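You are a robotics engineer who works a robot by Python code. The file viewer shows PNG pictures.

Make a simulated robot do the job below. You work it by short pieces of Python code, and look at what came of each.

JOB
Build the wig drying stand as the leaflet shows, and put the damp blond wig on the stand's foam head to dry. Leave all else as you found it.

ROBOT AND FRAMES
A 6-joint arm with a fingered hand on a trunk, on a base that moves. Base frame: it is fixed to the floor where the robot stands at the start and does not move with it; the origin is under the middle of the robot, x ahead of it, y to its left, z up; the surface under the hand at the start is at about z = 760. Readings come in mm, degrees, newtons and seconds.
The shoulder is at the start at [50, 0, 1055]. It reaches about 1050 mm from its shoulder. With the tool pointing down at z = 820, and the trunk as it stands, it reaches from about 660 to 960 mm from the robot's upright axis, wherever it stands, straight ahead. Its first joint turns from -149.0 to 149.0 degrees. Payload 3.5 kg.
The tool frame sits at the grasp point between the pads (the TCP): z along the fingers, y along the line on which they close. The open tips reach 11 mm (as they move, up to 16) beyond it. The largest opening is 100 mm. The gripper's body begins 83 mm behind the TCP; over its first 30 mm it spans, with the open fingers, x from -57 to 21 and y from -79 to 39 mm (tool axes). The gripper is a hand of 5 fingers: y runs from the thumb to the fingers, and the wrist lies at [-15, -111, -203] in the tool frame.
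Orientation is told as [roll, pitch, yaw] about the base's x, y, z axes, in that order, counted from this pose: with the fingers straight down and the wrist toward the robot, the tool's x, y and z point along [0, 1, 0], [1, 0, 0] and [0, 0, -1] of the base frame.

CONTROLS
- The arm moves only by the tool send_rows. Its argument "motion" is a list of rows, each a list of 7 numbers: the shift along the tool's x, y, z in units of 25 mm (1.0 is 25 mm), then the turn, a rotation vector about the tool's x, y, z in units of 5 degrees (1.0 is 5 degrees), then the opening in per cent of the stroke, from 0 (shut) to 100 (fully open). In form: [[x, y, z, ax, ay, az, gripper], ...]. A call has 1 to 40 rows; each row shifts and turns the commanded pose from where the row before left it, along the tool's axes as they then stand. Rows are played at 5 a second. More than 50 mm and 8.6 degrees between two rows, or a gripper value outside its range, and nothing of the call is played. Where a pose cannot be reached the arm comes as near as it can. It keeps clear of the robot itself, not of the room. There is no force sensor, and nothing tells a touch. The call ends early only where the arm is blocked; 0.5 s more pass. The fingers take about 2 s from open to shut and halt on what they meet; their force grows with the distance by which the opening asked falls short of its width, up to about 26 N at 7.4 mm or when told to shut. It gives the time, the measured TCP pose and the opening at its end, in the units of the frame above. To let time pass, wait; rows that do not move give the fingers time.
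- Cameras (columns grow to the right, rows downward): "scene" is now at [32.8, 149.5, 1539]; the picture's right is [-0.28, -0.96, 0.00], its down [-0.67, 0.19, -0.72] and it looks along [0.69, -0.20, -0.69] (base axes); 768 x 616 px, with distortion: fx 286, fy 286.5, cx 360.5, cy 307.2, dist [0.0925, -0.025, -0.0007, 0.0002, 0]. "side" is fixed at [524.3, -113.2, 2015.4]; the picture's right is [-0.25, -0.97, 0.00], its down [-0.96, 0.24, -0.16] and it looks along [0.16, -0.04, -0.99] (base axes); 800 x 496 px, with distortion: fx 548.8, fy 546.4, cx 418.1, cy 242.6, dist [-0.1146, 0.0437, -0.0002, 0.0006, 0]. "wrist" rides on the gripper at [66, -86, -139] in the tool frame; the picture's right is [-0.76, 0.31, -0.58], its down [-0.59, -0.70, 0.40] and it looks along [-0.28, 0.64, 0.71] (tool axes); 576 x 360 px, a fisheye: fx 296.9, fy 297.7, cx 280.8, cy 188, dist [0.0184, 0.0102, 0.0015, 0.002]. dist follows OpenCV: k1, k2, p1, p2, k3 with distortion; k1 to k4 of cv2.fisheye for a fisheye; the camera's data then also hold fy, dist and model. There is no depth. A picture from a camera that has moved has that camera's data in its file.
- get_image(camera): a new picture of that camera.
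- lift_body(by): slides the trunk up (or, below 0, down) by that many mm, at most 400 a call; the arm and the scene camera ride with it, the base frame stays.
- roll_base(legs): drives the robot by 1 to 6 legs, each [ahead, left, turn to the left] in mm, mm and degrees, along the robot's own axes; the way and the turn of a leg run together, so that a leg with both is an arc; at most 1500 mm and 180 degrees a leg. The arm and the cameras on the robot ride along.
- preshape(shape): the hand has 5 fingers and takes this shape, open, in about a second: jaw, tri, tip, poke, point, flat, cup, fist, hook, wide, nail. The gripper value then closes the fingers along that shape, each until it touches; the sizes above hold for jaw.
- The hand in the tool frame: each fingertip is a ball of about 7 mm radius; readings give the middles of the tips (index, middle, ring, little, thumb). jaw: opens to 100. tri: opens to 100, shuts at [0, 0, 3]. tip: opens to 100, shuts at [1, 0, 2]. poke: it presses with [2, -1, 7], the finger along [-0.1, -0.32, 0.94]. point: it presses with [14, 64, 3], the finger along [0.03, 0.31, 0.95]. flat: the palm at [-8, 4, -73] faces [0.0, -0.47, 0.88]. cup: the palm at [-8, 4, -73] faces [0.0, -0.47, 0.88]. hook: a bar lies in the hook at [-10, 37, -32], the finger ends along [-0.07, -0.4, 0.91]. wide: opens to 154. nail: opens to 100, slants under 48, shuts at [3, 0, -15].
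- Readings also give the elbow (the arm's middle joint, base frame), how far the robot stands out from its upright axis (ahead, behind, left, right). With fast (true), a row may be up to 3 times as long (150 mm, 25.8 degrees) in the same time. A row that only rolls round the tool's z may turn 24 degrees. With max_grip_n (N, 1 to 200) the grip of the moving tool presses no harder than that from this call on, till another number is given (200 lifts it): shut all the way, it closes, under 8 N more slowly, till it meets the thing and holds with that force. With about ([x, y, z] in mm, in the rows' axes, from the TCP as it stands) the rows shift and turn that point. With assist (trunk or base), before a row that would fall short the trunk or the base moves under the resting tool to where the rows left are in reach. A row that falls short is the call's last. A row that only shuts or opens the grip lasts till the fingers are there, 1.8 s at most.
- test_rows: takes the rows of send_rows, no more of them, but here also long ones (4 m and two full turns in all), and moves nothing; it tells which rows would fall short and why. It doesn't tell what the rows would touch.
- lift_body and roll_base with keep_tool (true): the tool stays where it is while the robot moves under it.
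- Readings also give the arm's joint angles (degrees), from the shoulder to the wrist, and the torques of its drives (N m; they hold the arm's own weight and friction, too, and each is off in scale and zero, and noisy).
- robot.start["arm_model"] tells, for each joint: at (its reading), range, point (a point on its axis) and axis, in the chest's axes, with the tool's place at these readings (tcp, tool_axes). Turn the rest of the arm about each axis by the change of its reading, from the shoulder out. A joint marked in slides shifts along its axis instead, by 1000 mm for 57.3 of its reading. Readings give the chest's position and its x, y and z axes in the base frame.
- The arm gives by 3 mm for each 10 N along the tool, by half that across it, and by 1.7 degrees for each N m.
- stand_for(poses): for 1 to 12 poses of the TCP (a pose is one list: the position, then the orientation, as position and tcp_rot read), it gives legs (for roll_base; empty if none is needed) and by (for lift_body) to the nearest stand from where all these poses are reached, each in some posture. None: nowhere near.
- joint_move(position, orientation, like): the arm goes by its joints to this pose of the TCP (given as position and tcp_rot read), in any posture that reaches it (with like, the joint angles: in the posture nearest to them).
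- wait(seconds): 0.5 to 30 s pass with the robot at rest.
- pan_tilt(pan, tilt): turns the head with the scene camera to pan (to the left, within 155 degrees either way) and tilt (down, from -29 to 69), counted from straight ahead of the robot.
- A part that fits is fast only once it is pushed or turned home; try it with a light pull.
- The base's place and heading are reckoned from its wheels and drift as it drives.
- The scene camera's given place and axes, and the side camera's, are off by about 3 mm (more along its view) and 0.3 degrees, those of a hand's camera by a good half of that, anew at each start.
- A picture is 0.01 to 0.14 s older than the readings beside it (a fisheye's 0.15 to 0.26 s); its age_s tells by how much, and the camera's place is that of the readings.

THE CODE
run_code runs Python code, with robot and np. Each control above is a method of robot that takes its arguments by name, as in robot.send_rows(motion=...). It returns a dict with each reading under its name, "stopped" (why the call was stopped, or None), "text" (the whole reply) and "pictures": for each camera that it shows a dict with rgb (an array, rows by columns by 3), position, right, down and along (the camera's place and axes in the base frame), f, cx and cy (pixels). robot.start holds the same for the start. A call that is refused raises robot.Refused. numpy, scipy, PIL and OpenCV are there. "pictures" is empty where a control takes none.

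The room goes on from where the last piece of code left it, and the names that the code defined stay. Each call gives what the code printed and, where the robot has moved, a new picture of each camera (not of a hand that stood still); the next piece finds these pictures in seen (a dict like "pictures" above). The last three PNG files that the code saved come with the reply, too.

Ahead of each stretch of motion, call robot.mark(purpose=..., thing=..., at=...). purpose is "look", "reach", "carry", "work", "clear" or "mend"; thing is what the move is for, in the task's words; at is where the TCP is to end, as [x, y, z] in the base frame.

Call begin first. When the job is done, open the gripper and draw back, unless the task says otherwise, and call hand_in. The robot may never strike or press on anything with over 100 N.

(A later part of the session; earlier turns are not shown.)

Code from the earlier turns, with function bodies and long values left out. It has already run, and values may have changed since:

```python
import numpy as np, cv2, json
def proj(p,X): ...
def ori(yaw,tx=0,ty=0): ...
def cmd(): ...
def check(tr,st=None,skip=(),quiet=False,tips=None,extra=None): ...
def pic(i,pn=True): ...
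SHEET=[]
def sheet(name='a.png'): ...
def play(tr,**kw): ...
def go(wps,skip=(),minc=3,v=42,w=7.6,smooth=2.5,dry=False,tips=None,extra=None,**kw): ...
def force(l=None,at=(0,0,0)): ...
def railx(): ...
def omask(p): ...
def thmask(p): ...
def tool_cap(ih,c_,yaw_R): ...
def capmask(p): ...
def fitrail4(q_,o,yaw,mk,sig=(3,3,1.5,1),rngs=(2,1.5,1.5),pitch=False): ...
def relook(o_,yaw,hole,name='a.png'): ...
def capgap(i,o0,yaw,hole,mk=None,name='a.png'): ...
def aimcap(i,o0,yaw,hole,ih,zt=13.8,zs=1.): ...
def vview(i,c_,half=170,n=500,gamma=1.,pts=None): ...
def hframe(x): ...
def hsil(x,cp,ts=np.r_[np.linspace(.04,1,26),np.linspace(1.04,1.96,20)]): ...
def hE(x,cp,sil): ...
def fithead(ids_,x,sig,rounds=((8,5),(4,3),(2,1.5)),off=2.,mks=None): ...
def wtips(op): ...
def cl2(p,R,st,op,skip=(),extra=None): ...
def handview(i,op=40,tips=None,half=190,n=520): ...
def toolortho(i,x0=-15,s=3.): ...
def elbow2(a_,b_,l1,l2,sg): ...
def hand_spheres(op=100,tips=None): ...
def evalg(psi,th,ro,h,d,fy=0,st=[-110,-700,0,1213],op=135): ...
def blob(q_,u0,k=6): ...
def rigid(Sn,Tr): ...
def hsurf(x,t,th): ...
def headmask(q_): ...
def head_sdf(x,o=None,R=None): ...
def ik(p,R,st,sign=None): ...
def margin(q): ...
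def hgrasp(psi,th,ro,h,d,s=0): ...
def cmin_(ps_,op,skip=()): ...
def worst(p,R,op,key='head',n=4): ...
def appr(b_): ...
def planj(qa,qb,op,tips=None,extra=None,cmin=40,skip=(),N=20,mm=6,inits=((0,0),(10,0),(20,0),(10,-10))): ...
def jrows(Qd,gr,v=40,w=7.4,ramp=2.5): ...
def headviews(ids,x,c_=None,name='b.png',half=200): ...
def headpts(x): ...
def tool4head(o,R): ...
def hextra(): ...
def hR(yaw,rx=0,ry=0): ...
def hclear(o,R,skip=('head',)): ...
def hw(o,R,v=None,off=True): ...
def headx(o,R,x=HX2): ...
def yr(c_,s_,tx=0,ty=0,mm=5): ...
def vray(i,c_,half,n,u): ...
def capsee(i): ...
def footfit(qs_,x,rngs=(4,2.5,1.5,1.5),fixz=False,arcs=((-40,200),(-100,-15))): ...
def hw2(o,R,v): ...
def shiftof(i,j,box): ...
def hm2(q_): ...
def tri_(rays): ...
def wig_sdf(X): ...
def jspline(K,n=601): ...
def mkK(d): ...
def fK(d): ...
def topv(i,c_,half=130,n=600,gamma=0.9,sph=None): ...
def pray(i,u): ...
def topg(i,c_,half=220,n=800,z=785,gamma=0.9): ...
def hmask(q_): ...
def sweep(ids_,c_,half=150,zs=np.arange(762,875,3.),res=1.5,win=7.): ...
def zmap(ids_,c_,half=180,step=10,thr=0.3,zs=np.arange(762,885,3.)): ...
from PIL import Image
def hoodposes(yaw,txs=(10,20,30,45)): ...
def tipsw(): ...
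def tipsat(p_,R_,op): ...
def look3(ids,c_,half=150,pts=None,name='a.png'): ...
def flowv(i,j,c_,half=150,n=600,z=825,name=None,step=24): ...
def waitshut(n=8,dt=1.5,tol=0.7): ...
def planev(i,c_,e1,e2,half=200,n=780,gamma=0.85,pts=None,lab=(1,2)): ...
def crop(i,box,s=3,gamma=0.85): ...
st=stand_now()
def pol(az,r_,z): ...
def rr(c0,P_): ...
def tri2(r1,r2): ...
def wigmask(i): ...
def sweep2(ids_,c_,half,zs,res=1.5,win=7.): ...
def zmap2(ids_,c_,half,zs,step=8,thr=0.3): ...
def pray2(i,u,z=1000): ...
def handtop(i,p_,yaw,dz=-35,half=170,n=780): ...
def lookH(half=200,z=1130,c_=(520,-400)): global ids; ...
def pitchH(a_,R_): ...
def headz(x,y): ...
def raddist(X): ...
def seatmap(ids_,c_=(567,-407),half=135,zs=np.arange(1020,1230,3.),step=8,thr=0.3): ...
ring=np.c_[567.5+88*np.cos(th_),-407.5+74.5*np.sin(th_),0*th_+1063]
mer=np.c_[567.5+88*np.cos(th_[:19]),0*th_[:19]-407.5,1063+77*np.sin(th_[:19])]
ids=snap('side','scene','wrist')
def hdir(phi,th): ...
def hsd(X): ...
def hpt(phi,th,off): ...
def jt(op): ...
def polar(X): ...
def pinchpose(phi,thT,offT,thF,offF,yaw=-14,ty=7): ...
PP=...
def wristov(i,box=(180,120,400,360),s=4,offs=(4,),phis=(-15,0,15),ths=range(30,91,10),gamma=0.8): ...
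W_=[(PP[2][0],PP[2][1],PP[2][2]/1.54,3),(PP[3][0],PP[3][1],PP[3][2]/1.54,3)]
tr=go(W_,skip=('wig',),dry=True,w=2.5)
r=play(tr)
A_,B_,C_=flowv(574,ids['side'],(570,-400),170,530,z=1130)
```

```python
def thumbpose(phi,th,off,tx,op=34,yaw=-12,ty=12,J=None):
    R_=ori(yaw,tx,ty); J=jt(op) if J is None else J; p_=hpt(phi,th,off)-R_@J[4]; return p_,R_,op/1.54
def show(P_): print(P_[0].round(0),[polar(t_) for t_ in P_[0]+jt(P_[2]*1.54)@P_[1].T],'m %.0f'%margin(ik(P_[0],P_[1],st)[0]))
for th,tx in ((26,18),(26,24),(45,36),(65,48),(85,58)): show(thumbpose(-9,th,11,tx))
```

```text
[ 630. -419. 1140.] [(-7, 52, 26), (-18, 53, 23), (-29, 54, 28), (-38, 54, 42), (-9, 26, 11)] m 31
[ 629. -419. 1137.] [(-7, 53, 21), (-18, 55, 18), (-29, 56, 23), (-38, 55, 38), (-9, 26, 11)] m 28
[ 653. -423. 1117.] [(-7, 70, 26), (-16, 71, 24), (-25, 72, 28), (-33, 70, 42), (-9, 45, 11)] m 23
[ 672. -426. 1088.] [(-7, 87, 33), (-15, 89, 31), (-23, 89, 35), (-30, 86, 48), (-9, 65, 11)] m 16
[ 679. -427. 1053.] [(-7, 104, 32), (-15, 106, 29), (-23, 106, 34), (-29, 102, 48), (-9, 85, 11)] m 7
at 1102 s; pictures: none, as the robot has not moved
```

```python
robot.mark(purpose='mend',thing='wig',at=[678,-425,1060])
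def nforce(th,phi=-8):
    F=force()[0]; n_=hpt(phi,th,12)-hpt(phi,th,10); n_/=np.linalg.norm(n_); t_=hpt(phi,th+1,11)-hpt(phi,th-1,11); t_/=np.linalg.norm(t_)
    return round(float((F-F0_)@n_),1),round(float((F-F0_)@t_),1)
F0_=np.array([-0.1,-0.2,0.3])
r=go([(*thumbpose(-8,31,14,26,op=30),3)],skip=('wig',),w=3,minc=-5); print(polar(tipsw()[4]),nforce(31),r['fingertips'][4])
for off in (12.5,11,9.5,8):
    if nforce(31)[0]>2.5: break
    r=play([thumbpose(-8,31,off,26,op=30)]); print(off,polar(tipsw()[4]),nforce(31),r['fingertips'][4])
lookH(c_=(590,-400),half=170)
A_,B_,C_=flowv(577,ids['side'],(570,-400),170,530,z=1130); SHEET.extend([A_,B_,C_]); sheet('c.png')
```

```text
rows 9 margin 19.5 jump 2 qmin [-40. 101.   0.  12.  -3. -96.  58.] qmax [-36. 102.   0.  14.   8. -88.  58.] {'head': 4}
t 1104.1 at [ 636.1 -420.  1136.8] err [-0.  -0.6 -0.1] rerr [-0.07  0.12  0.25] w 30.4 F [-0.1 -0.1  0.8] t6 -0.02
(-9, 30, 14) (0.4, -0.2) [-0.3, -23.7, 3.6]
t 1104.8 at [ 635.2 -419.8 1136.7] err [-0.2 -0.6  1.1] rerr [-0.07  0.12  0.25] w 30.6 F [ 0.1 -0.   0.7] t6 0.01
12.5 (-9, 31, 13) (0.4, -0.0) [0.0, -22.1, 3.3]
t 1105.9 at [ 635.4 -420.3 1135.4] err [ 0.9 -1.2  1.1] rerr [-0.09  0.43  0.39] w 30.1 F [-0.1 -0.   1.1] t6 0.03
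11 (-9, 32, 13) (0.7, -0.4) [0.8, -20.3, 2.8]
t 1106.8 at [ 634.7 -421.2 1134.4] err [ 0.9 -2.2  1.3] rerr [-0.05  0.21  0.15] w 22.3 F [1.5 0.  2.3] t6 -0.06
9.5 (-11, 35, 13) (2.5, 0.5) [0.1, -15.7, 2.1]
t 1107.5 at [ 633.5 -420.7 1133.1] err [ 0.5 -1.9  1.3] rerr [-0.03  0.31  0.25] w 21.9 F [2.  0.  3.1] t6 -0.07
8 (-10, 35, 11) (3.5, 0.6) [0.7, -15.7, 1.9]
pics {'side': 580, 'scene': 581, 'wrist': 582}
[[650.0, -418.0, 1122.0], [644.0, -433.0, 1120.0], [637.0, -449.0, 1122.0], [639.0, -467.0, 1129.0], [619.0, -417.0, 1139.0]]
at 1108 s; pictures: scene, wrist, side, a.png, b.png, c.png
```

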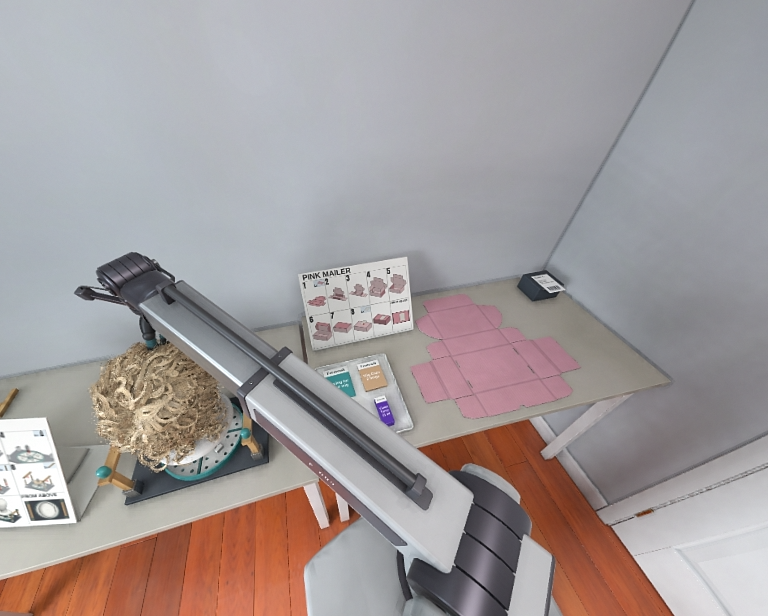

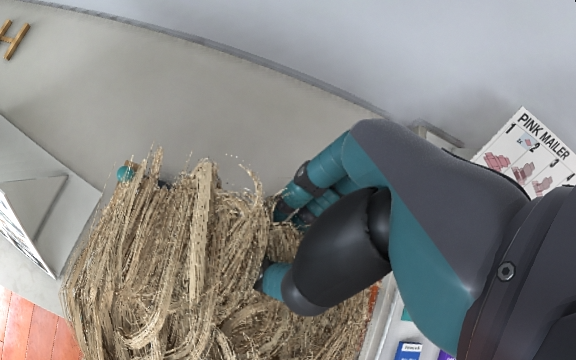

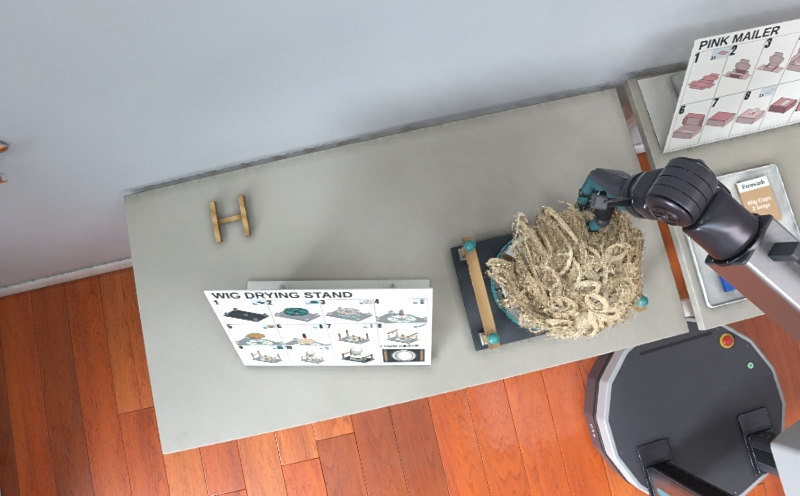

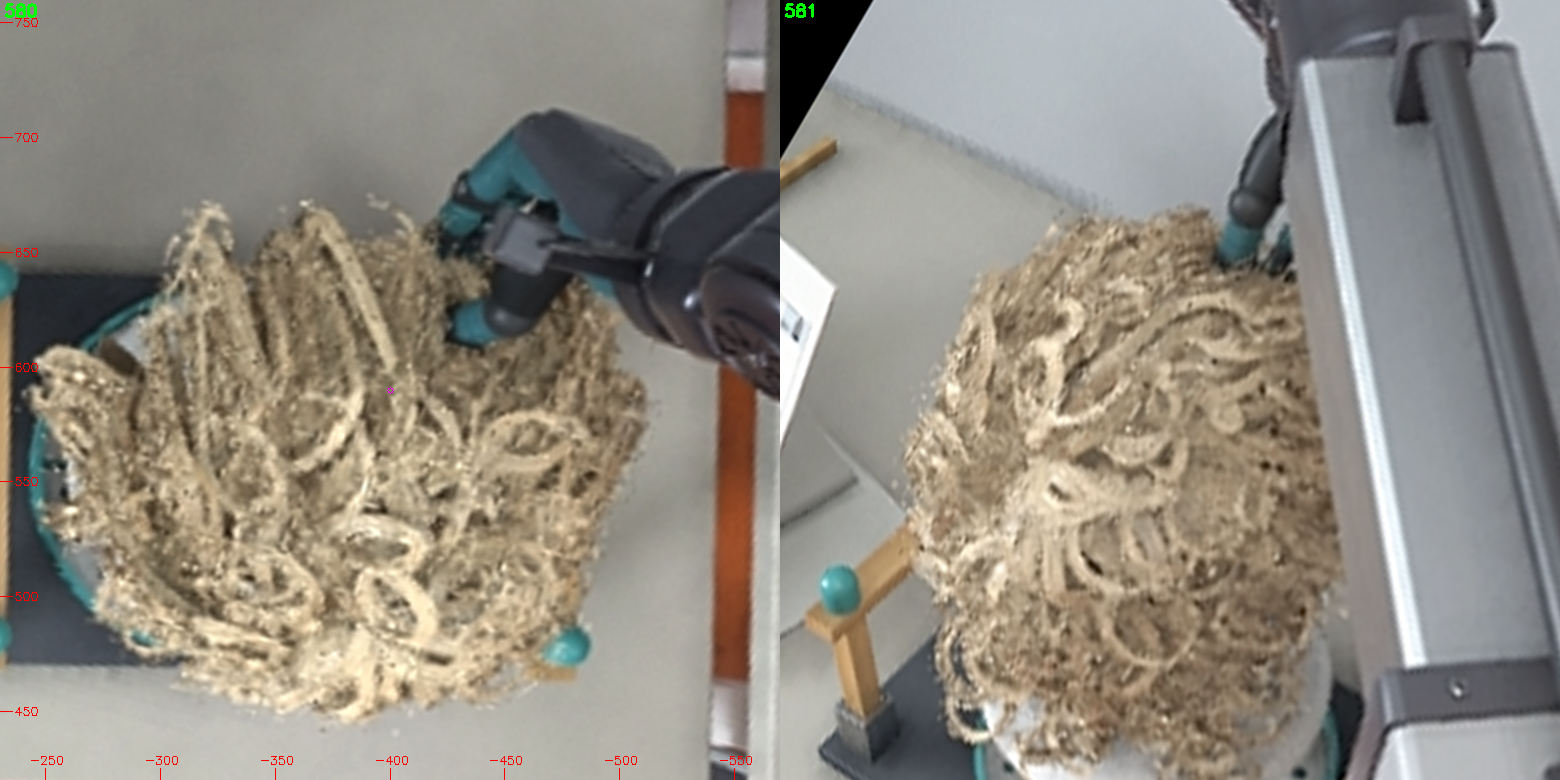

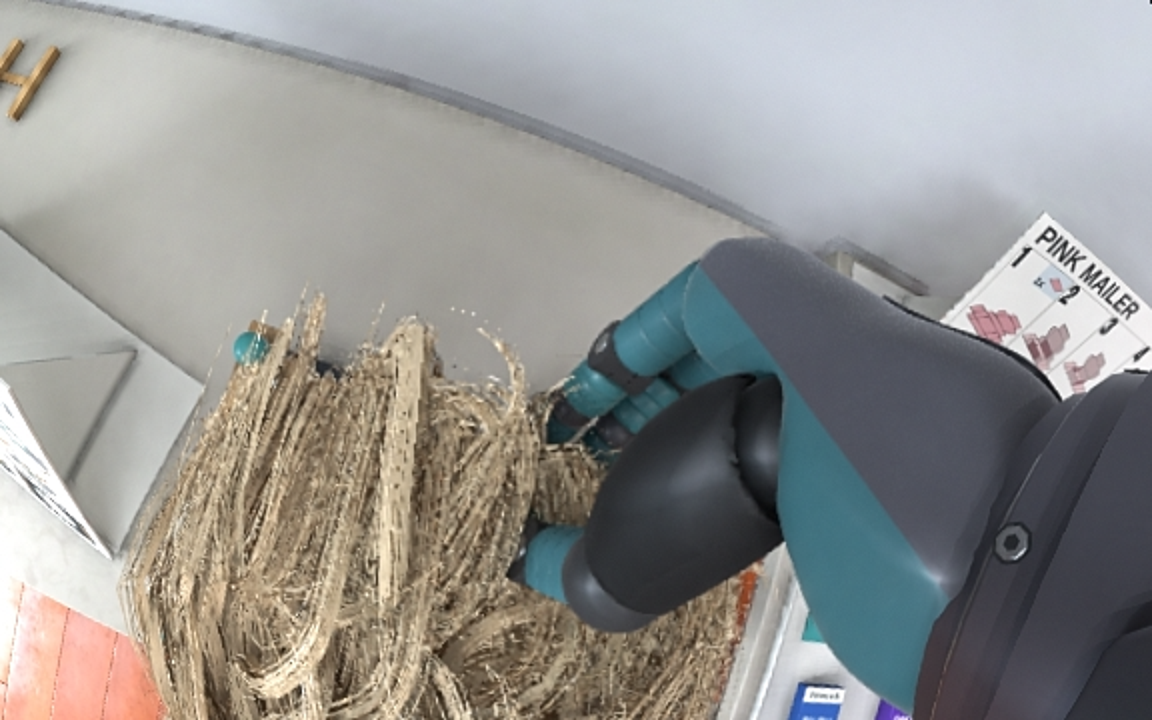

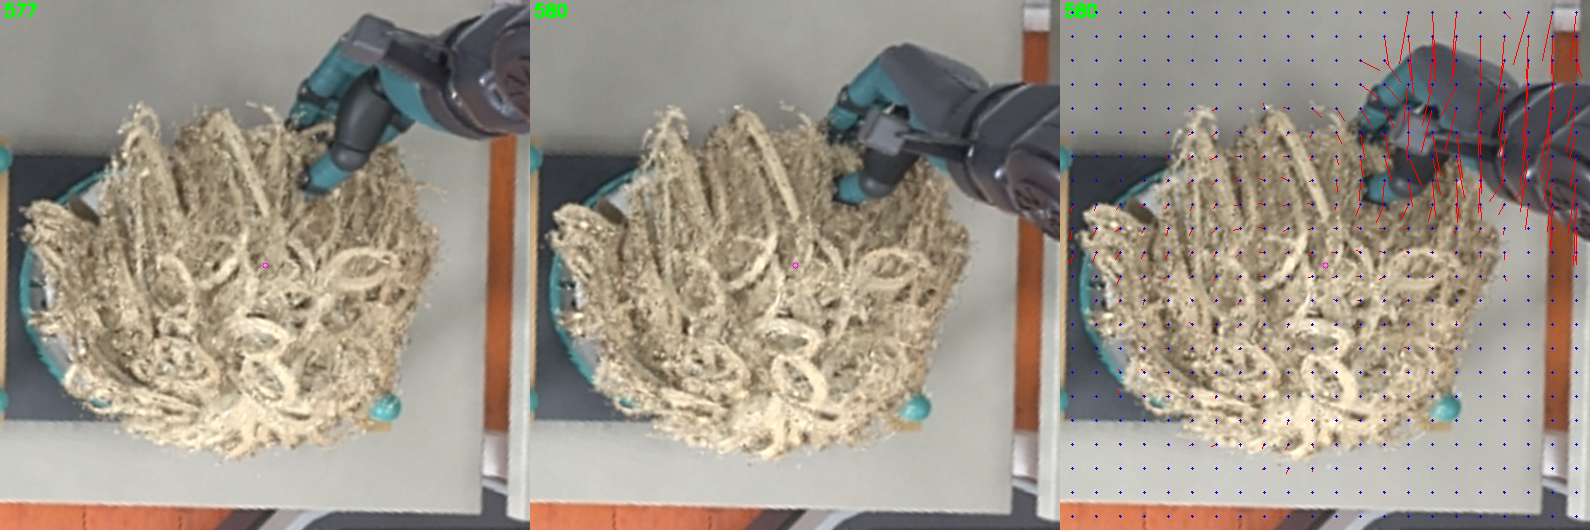

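```python
def stroke(th0,th1,tx0,tx1,off0,off1,ph0=-8,ph1=-8,dth=3.,op=30):
    n=int(np.ceil(abs(th1-th0)/dth)); tr=[thumbpose(ph0+(ph1-ph0)*s,th0+(th1-th0)*s,off0+(off1-off0)*s,tx0+(tx1-tx0)*s,op=op) for s in np.linspace(0,1,n+1)[1:]]
    m,cl,j=check(tr,skip=('wig',)); assert m>1; r=play(tr); print([polar(t_) for t_ in tipsw()],nforce(th1,ph1),r['fingertips'][4]); return r
i0=ids['side']
r=stroke(31,49,26,39,8,8)
lookH(c_=(590,-400),half=170)
A_,B_,C_=flowv(i0,ids['side'],(570,-400),170,530,z=1130); SHEET.clear(); SHEET.extend([A_,B_,C_]); sheet('c.png')
```

```text
rows 6 margin 21.8 jump 2 qmin [-39.  99.   0.  12.  -1. -93.  56.] qmax [-35. 102.   0.  14.   7. -88.  58.] {'head': 1}
t 1109.4 at [ 653.1 -423.4 1113.2] err [-0.9 -1.7  1.9] rerr [0.16 0.38 0.04] w 33.0 F [0.4 0.1 6.5] t6 -0.06
[(-7, 72, 22), (-16, 73, 20), (-26, 73, 25), (-33, 72, 38), (-9, 44, 9)] (4.4, -3.9) [0.0, -27.4, 3.0]
pics {'side': 583, 'scene': 584, 'wrist': 585}
[[670.0, -420.0, 1097.0], [664.0, -436.0, 1094.0], [661.0, -453.0, 1095.0], [664.0, -470.0, 1100.0], [631.0, -418.0, 1128.0]]
at 1111 s; pictures: scene, wrist, side, a.png, b.png, c.png
```

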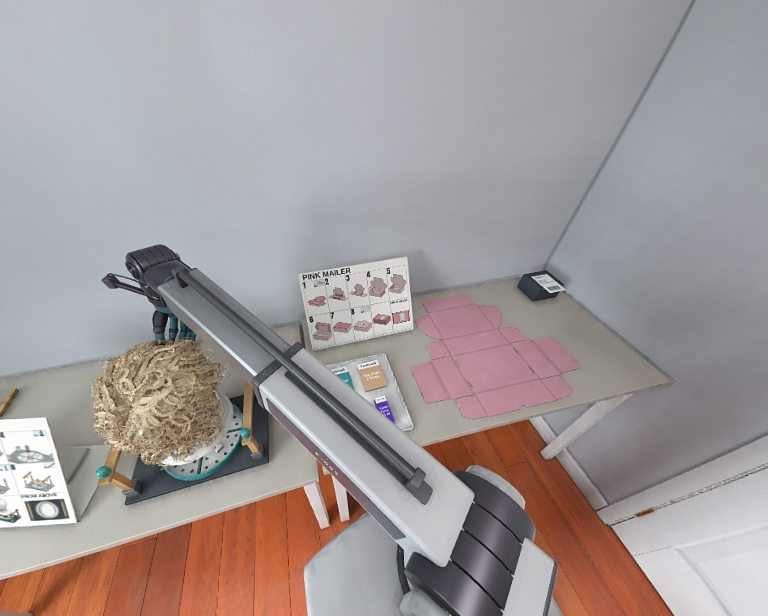

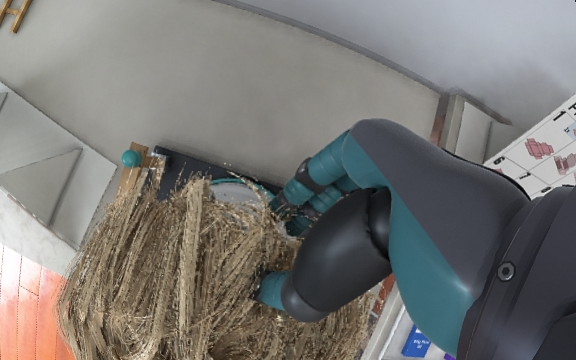

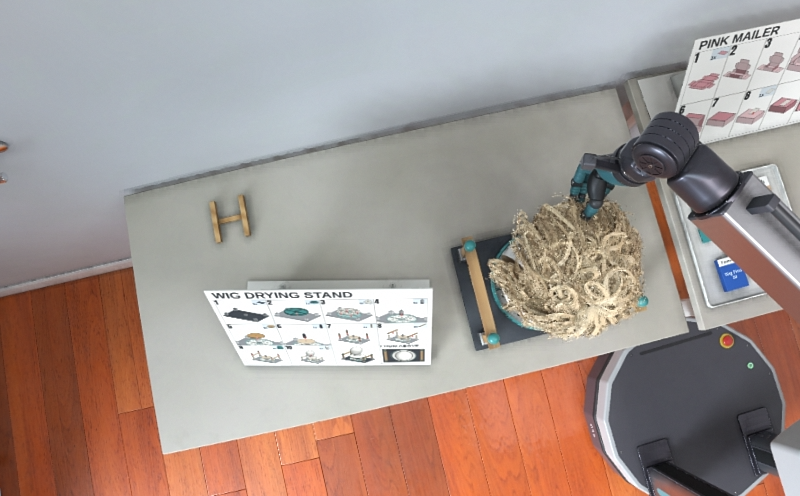

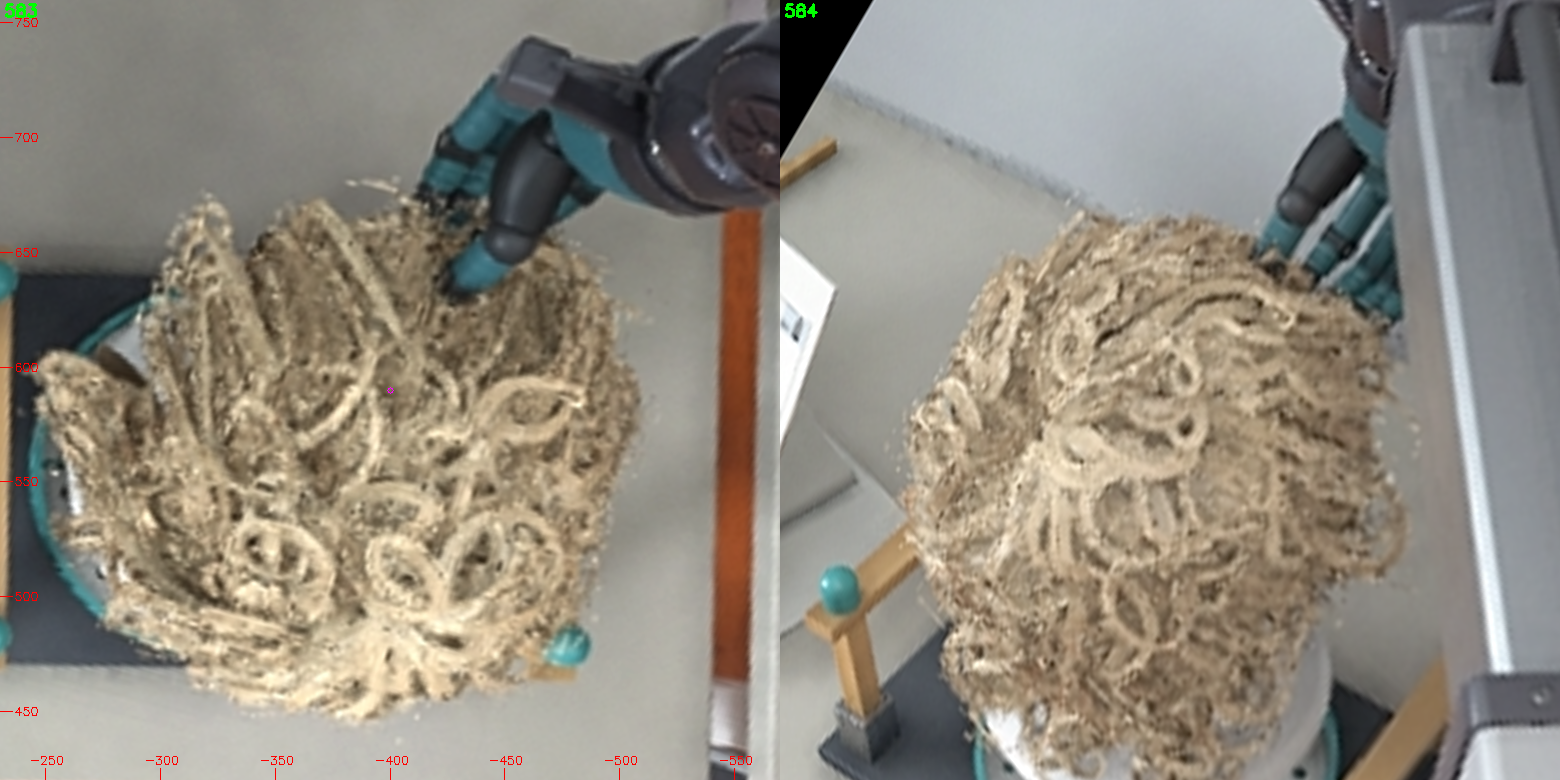

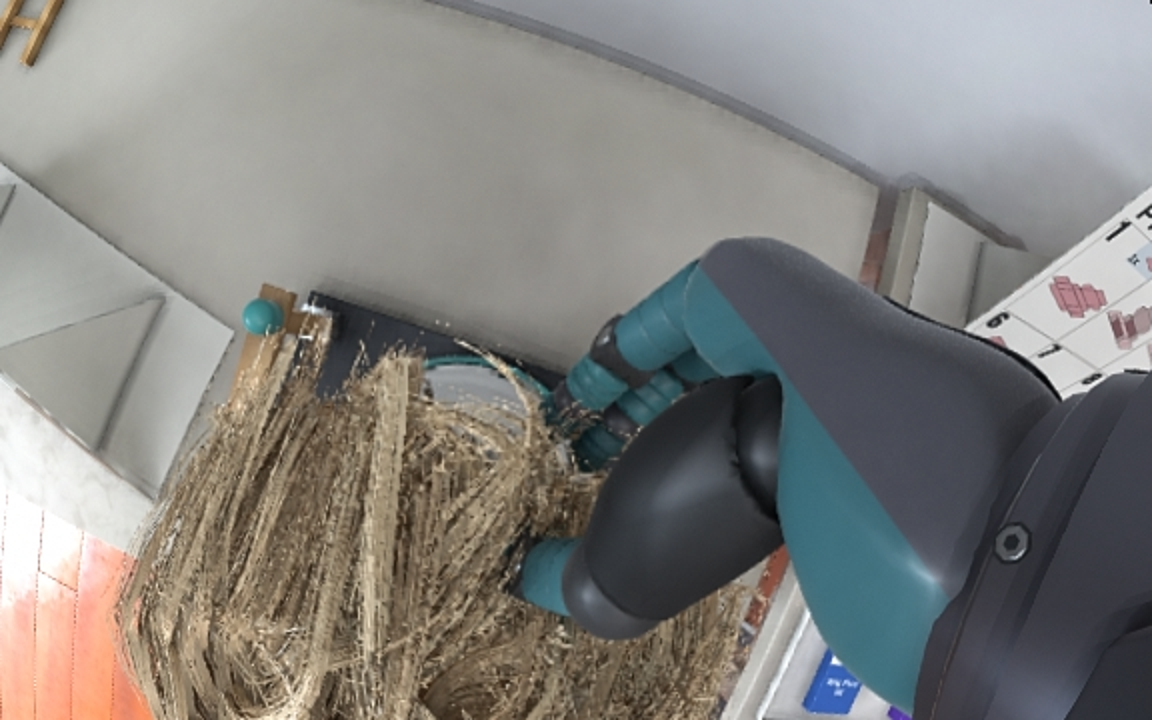

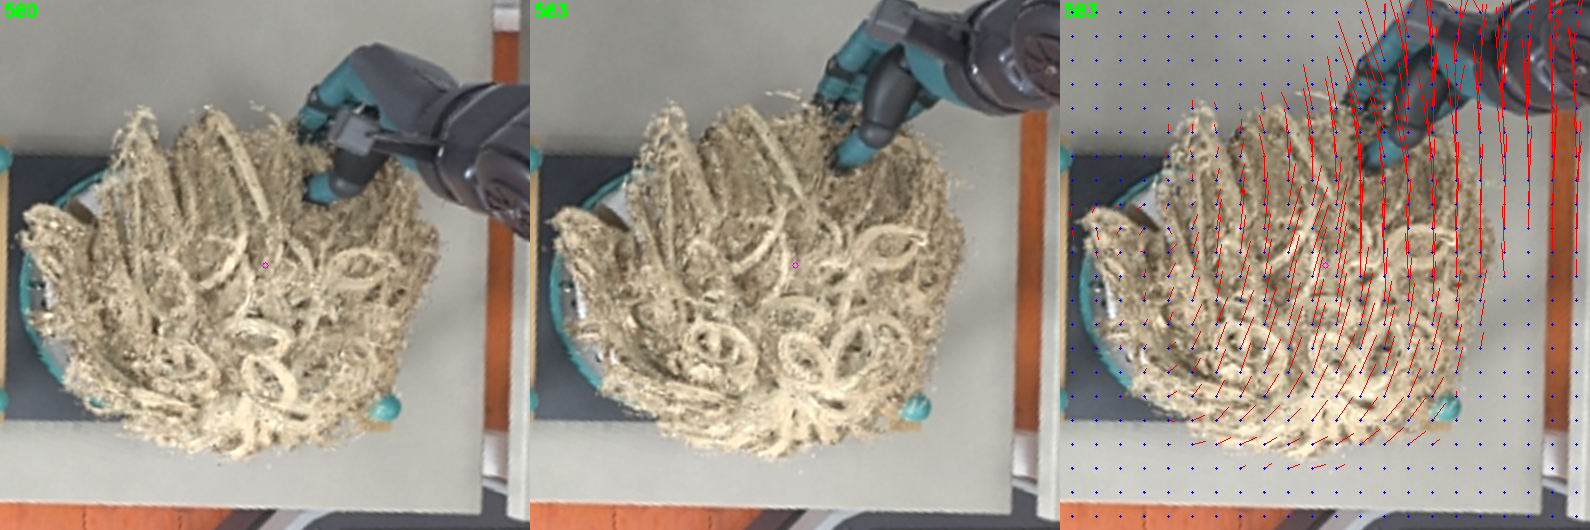

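```python
i0=ids['side']
r=stroke(49,73,39,53,8,8,-8,-7)
lookH(c_=(590,-400),half=170)
A_,B_,C_=flowv(i0,ids['side'],(570,-400),170,530,z=1130); SHEET.clear(); SHEET.extend([A_,B_,C_]); sheet('c.png')
```

```text
rows 8 margin 11.8 jump 1 qmin [-35.  95.   0.  15.   9. -99.  55.] qmax [-32.  99.   0.  17.  18. -94.  56.] {'head': 0}
t 1114.3 at [ 672.7 -424.1 1074.2] err [ 0.2 -1.6 -0.8] rerr [ 0.04 -0.11  0.02] w 30.1 F [ 1.3 -0.6  1.4] t6 0.0
[(-6, 94, 30), (-14, 95, 27), (-23, 95, 31), (-29, 93, 44), (-8, 74, 9)] (1.7, -0.5) [-0.1, -21.6, 2.5]
pics {'side': 586, 'scene': 587, 'wrist': 588}
[[685.0, -420.0, 1055.0], [679.0, -436.0, 1053.0], [676.0, -453.0, 1053.0], [680.0, -470.0, 1056.0], [658.0, -421.0, 1090.0]]
at 1116 s; pictures: scene, wrist, side, a.png, b.png, c.png
```

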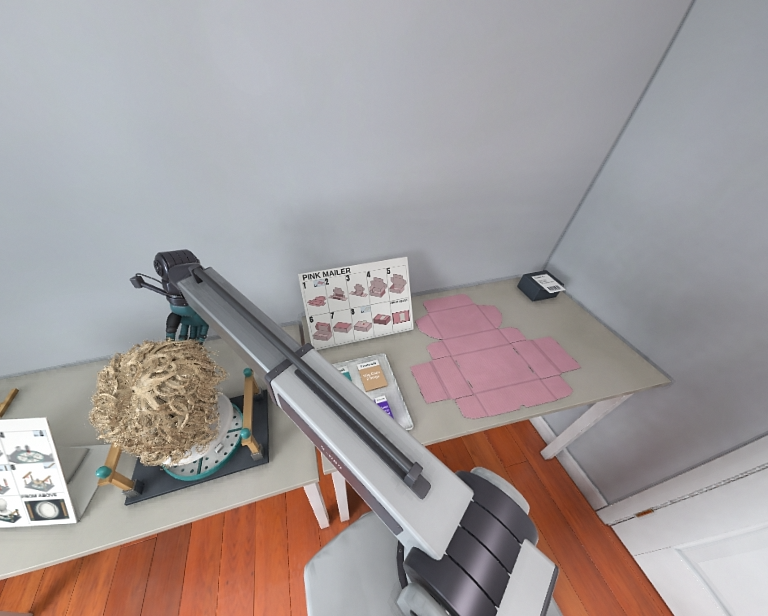

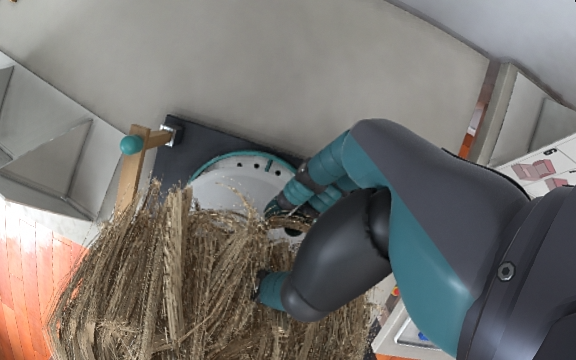

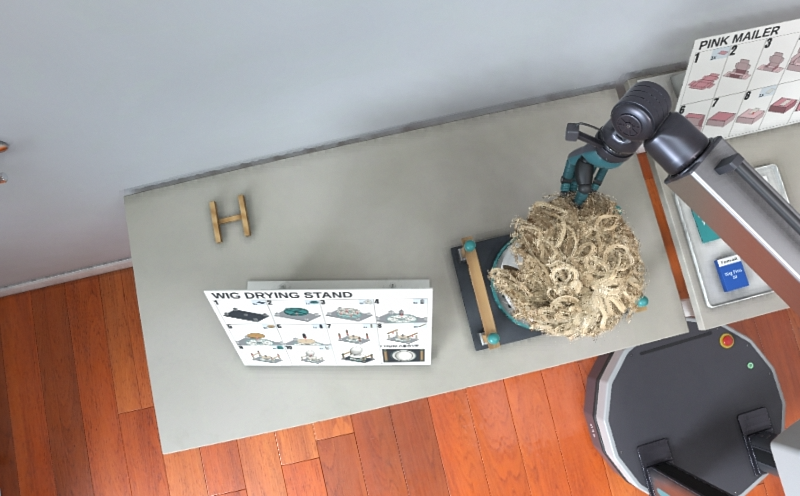

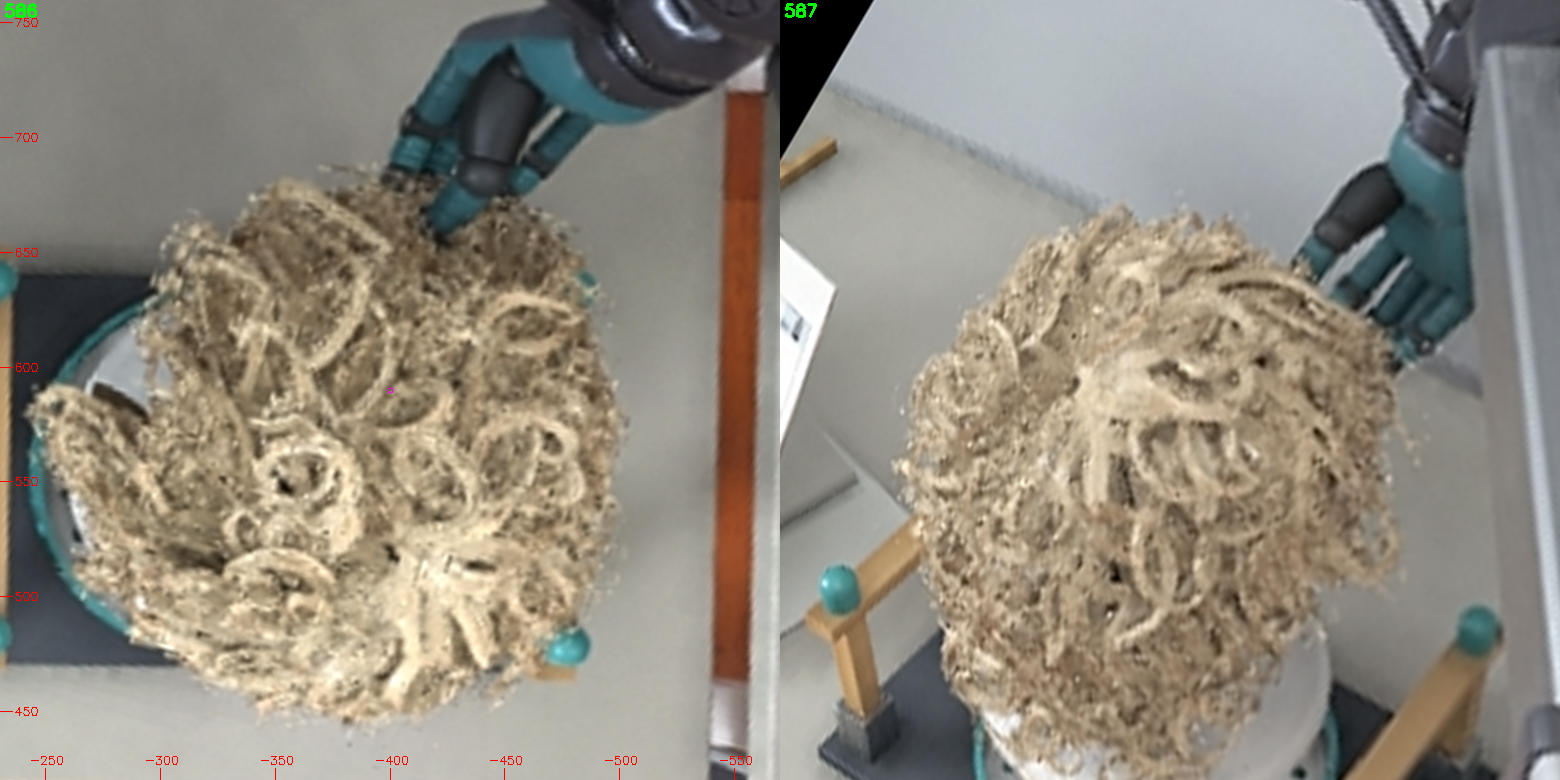

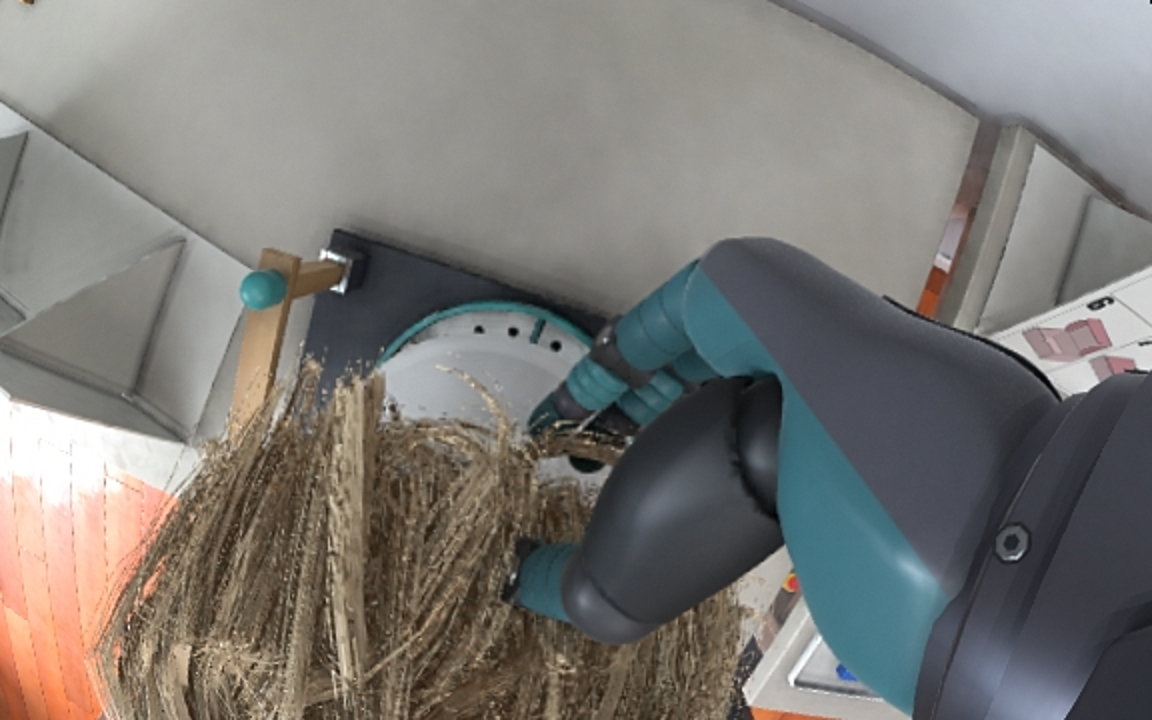

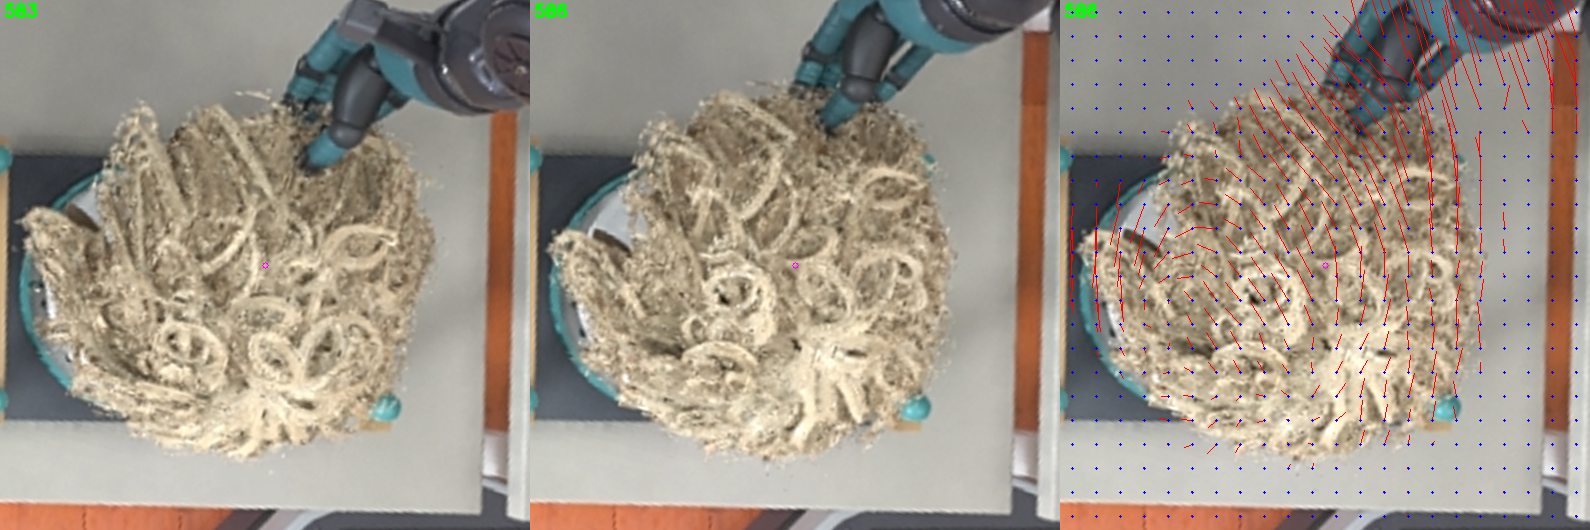

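```python
cs=np.array(pic(586)['position']); cv_=(590,-400,1080)
print('whorl',[(lambda X:(X[0].round(0).tolist(),X[1][0],polar(X[0])))(tri_([rr(cs,(x_,y_,1130)),vray(587,cv_,200,780,(1085-780,385))])) for x_,y_ in ((517,-410),(520,-405),(515,-415))])
SHEET.clear(); SHEET.append(vview(586,(567,-407,1070),170,780,1.1,pts=np.r_[ring,mer])); SHEET.append(vview(587,(567,-407,1040),190,780,1.0,pts=np.r_[ring,mer])); sheet('a.png')
Image.fromarray(np.hstack([crop(586,(480,220,570,330),8,1.0),crop(583,(480,220,570,330),8,1.0)])).save('b.png')
Image.fromarray(wristov(588,(40,150,400,360),4,offs=(4,),phis=(-15,0,15,30,45),ths=range(40,121,10))).save('c.png')
```

```text
whorl [([517.0, -405.0, 1145.0], 0.5, (177, 32, 16)), ([520.0, -402.0, 1140.0], 0.1, (173, 32, 11)), ([514.0, -408.0, 1149.0], 1.3, (-180, 32, 21))]
at 1116 s; pictures: a.png, b.png, c.png
```

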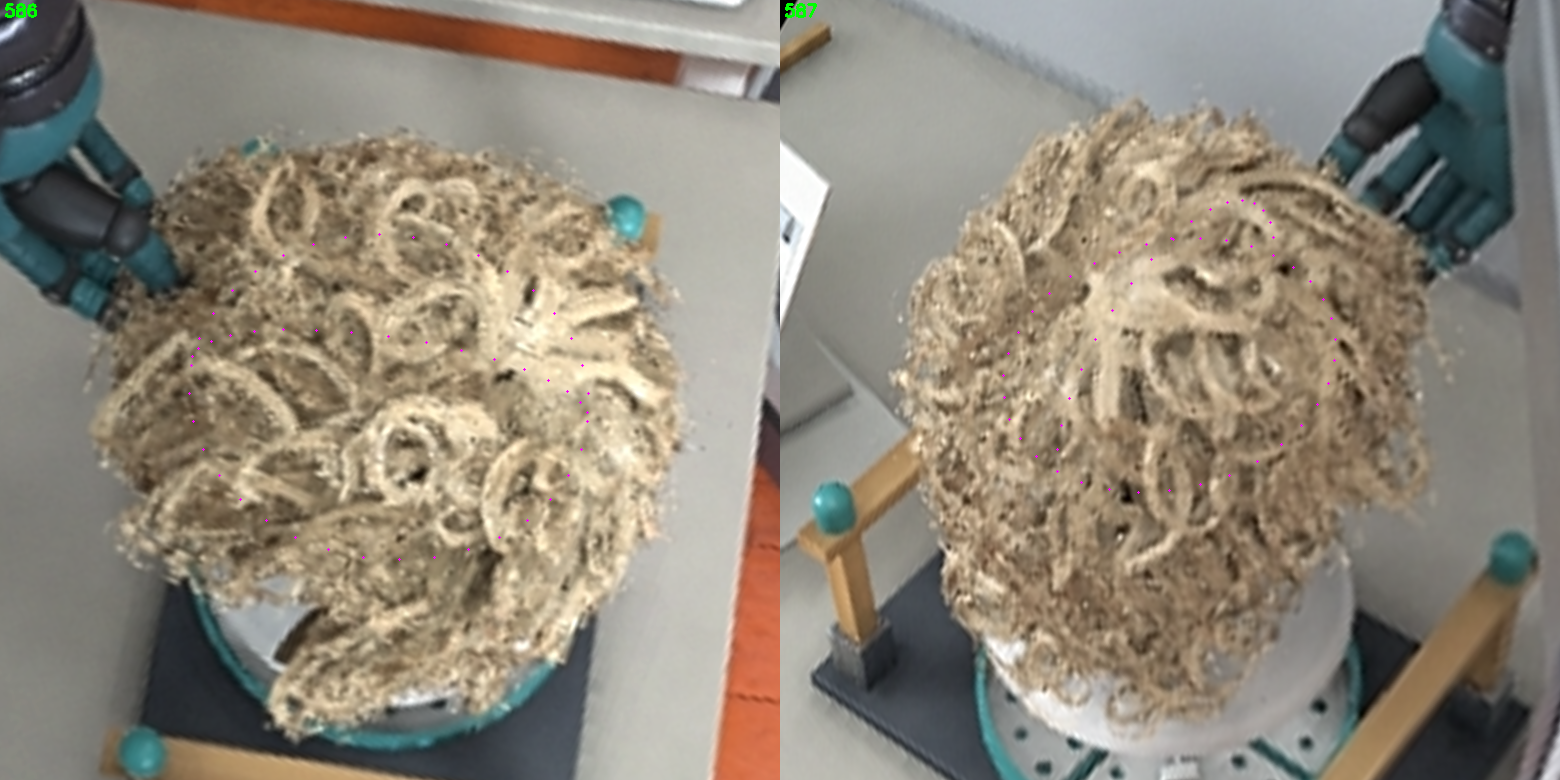

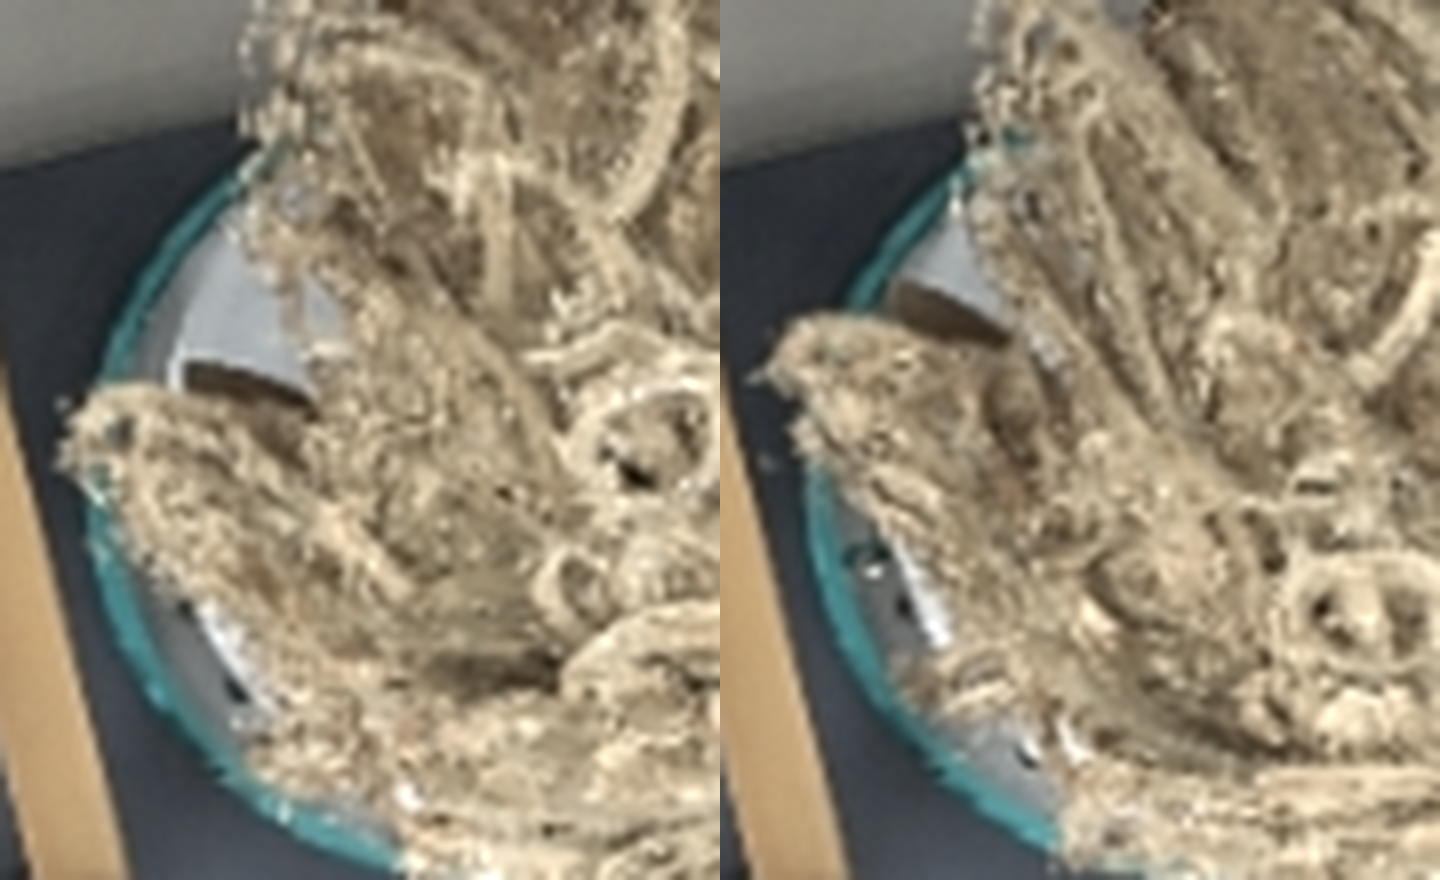

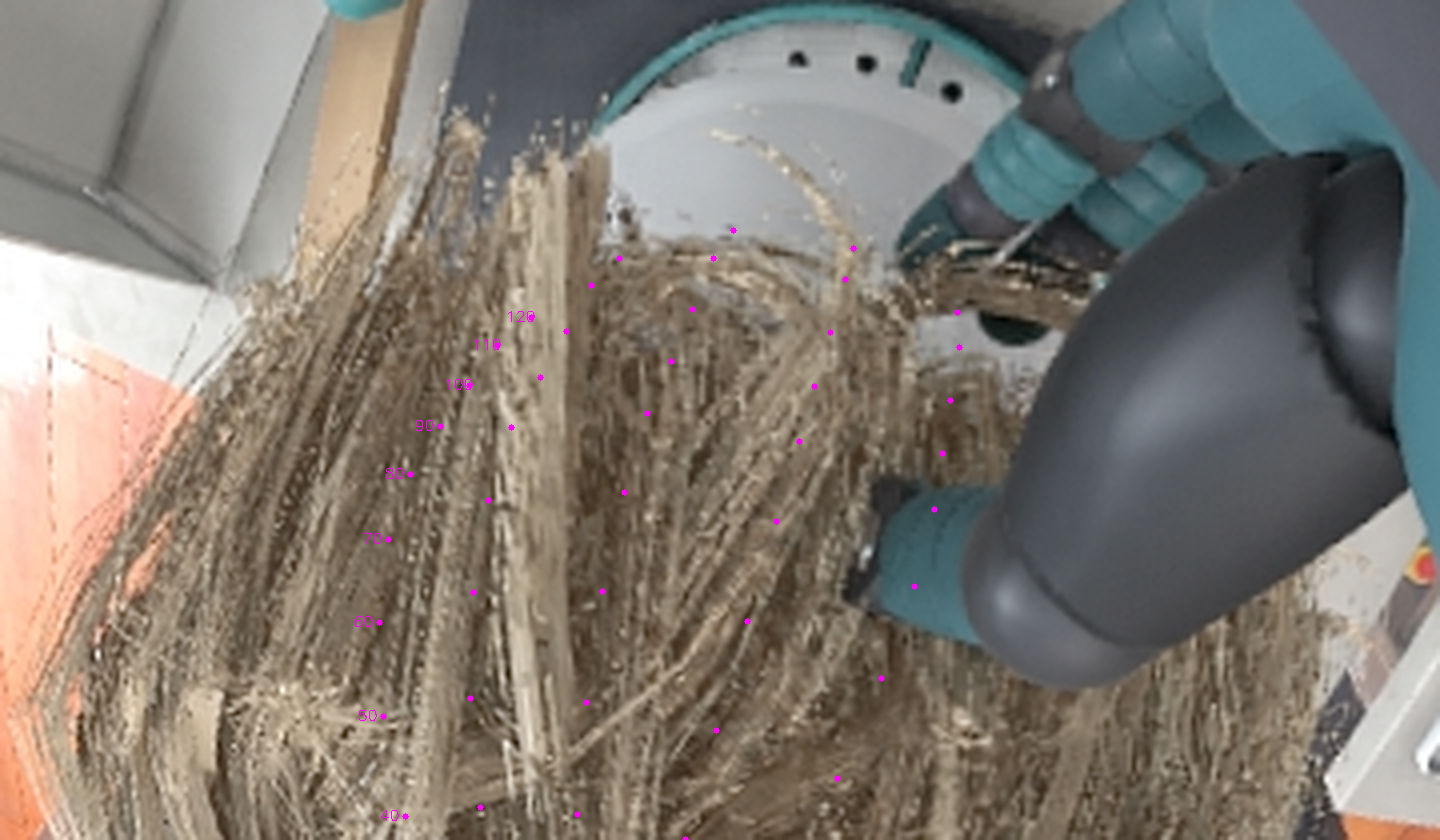

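```python
i0=ids['side']
r=stroke(73,83,53,57,8,7.5,-7,-6)
print(nforce(83))
robot.mark(purpose='clear',thing='wig',at=[760,-470,1130])
p_,R_=cmd()
W_=[(p_+[22,-2,2],R_,30/1.54,6),(p_+[45,-12,18],ori(-18,50,12),45/1.54,14),(np.array([745,-475,1125.]),ori(-30,36,10),60/1.54,22)]
tr=go(W_,skip=('wig',),dry=True,w=5)
for p1,R1,g1 in tr: print(p1.round(0),round(g1*1.54),hsd(p1+jt(g1*1.54)@R1.T).round(0),round(margin(ik(p1,R1,st)[0])))
```

```text
rows 4 margin 8.1 jump 1 qmin [ -32.   93.    0.   17.   18. -100.   55.] qmax [-31.  95.   0.  18.  21. -99.  55.] {'head': 0}
t 1117.7 at [ 673.9 -421.7 1057.2] err [-1.3 -0.7 -0.6] rerr [0.13 0.08 0.13] w 30.1 F [ 0.9 -0.4  1.2] t6 -0.01
[(-5, 102, 26), (-13, 104, 23), (-21, 103, 27), (-28, 101, 40), (-6, 83, 7)] (1.1, -0.7) [1.0, -22.9, 2.8]
(1.1, -0.7)
rows 13 margin 3.7 jump 4 qmin [ -31.   93.    0.   16.    3. -100.   54.] qmax [-30. 100.   0.  18.  21. -93.  67.] {'head': 1}
[ 676. -421. 1058.] 30 [29. 25. 29. 43.  9.] 8
[ 680. -421. 1058.] 30 [32. 28. 32. 46. 12.] 7
[ 685. -422. 1059.] 30 [38. 34. 37. 51. 18.] 5
[ 691. -423. 1059.] 30 [44. 40. 43. 56. 24.] 4
[ 699. -424. 1062.] 30 [52. 48. 51. 63. 31.] 3
[ 708. -428. 1067.] 37 [65. 60. 63. 75. 39.] 4
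[ 718. -434. 1076.] 44 [75. 75. 71. 80. 49.] 6
[ 726. -443. 1088.] 48 [88. 83. 83. 92. 60.] 9
[ 733. -455. 1101.] 53 [101.  96.  97. 105.  72.] 12
[ 739. -466. 1114.] 57 [113. 109. 109. 117.  83.] 14
[ 744. -473. 1122.] 60 [122. 118. 118. 125.  91.] 16
[ 745. -475. 1125.] 60 [124. 120. 120. 127.  94.] 16
[ 745. -475. 1125.] 60 [124. 120. 120. 127.  94.] 16
at 1118 s; pictures: scene, wrist, side
```

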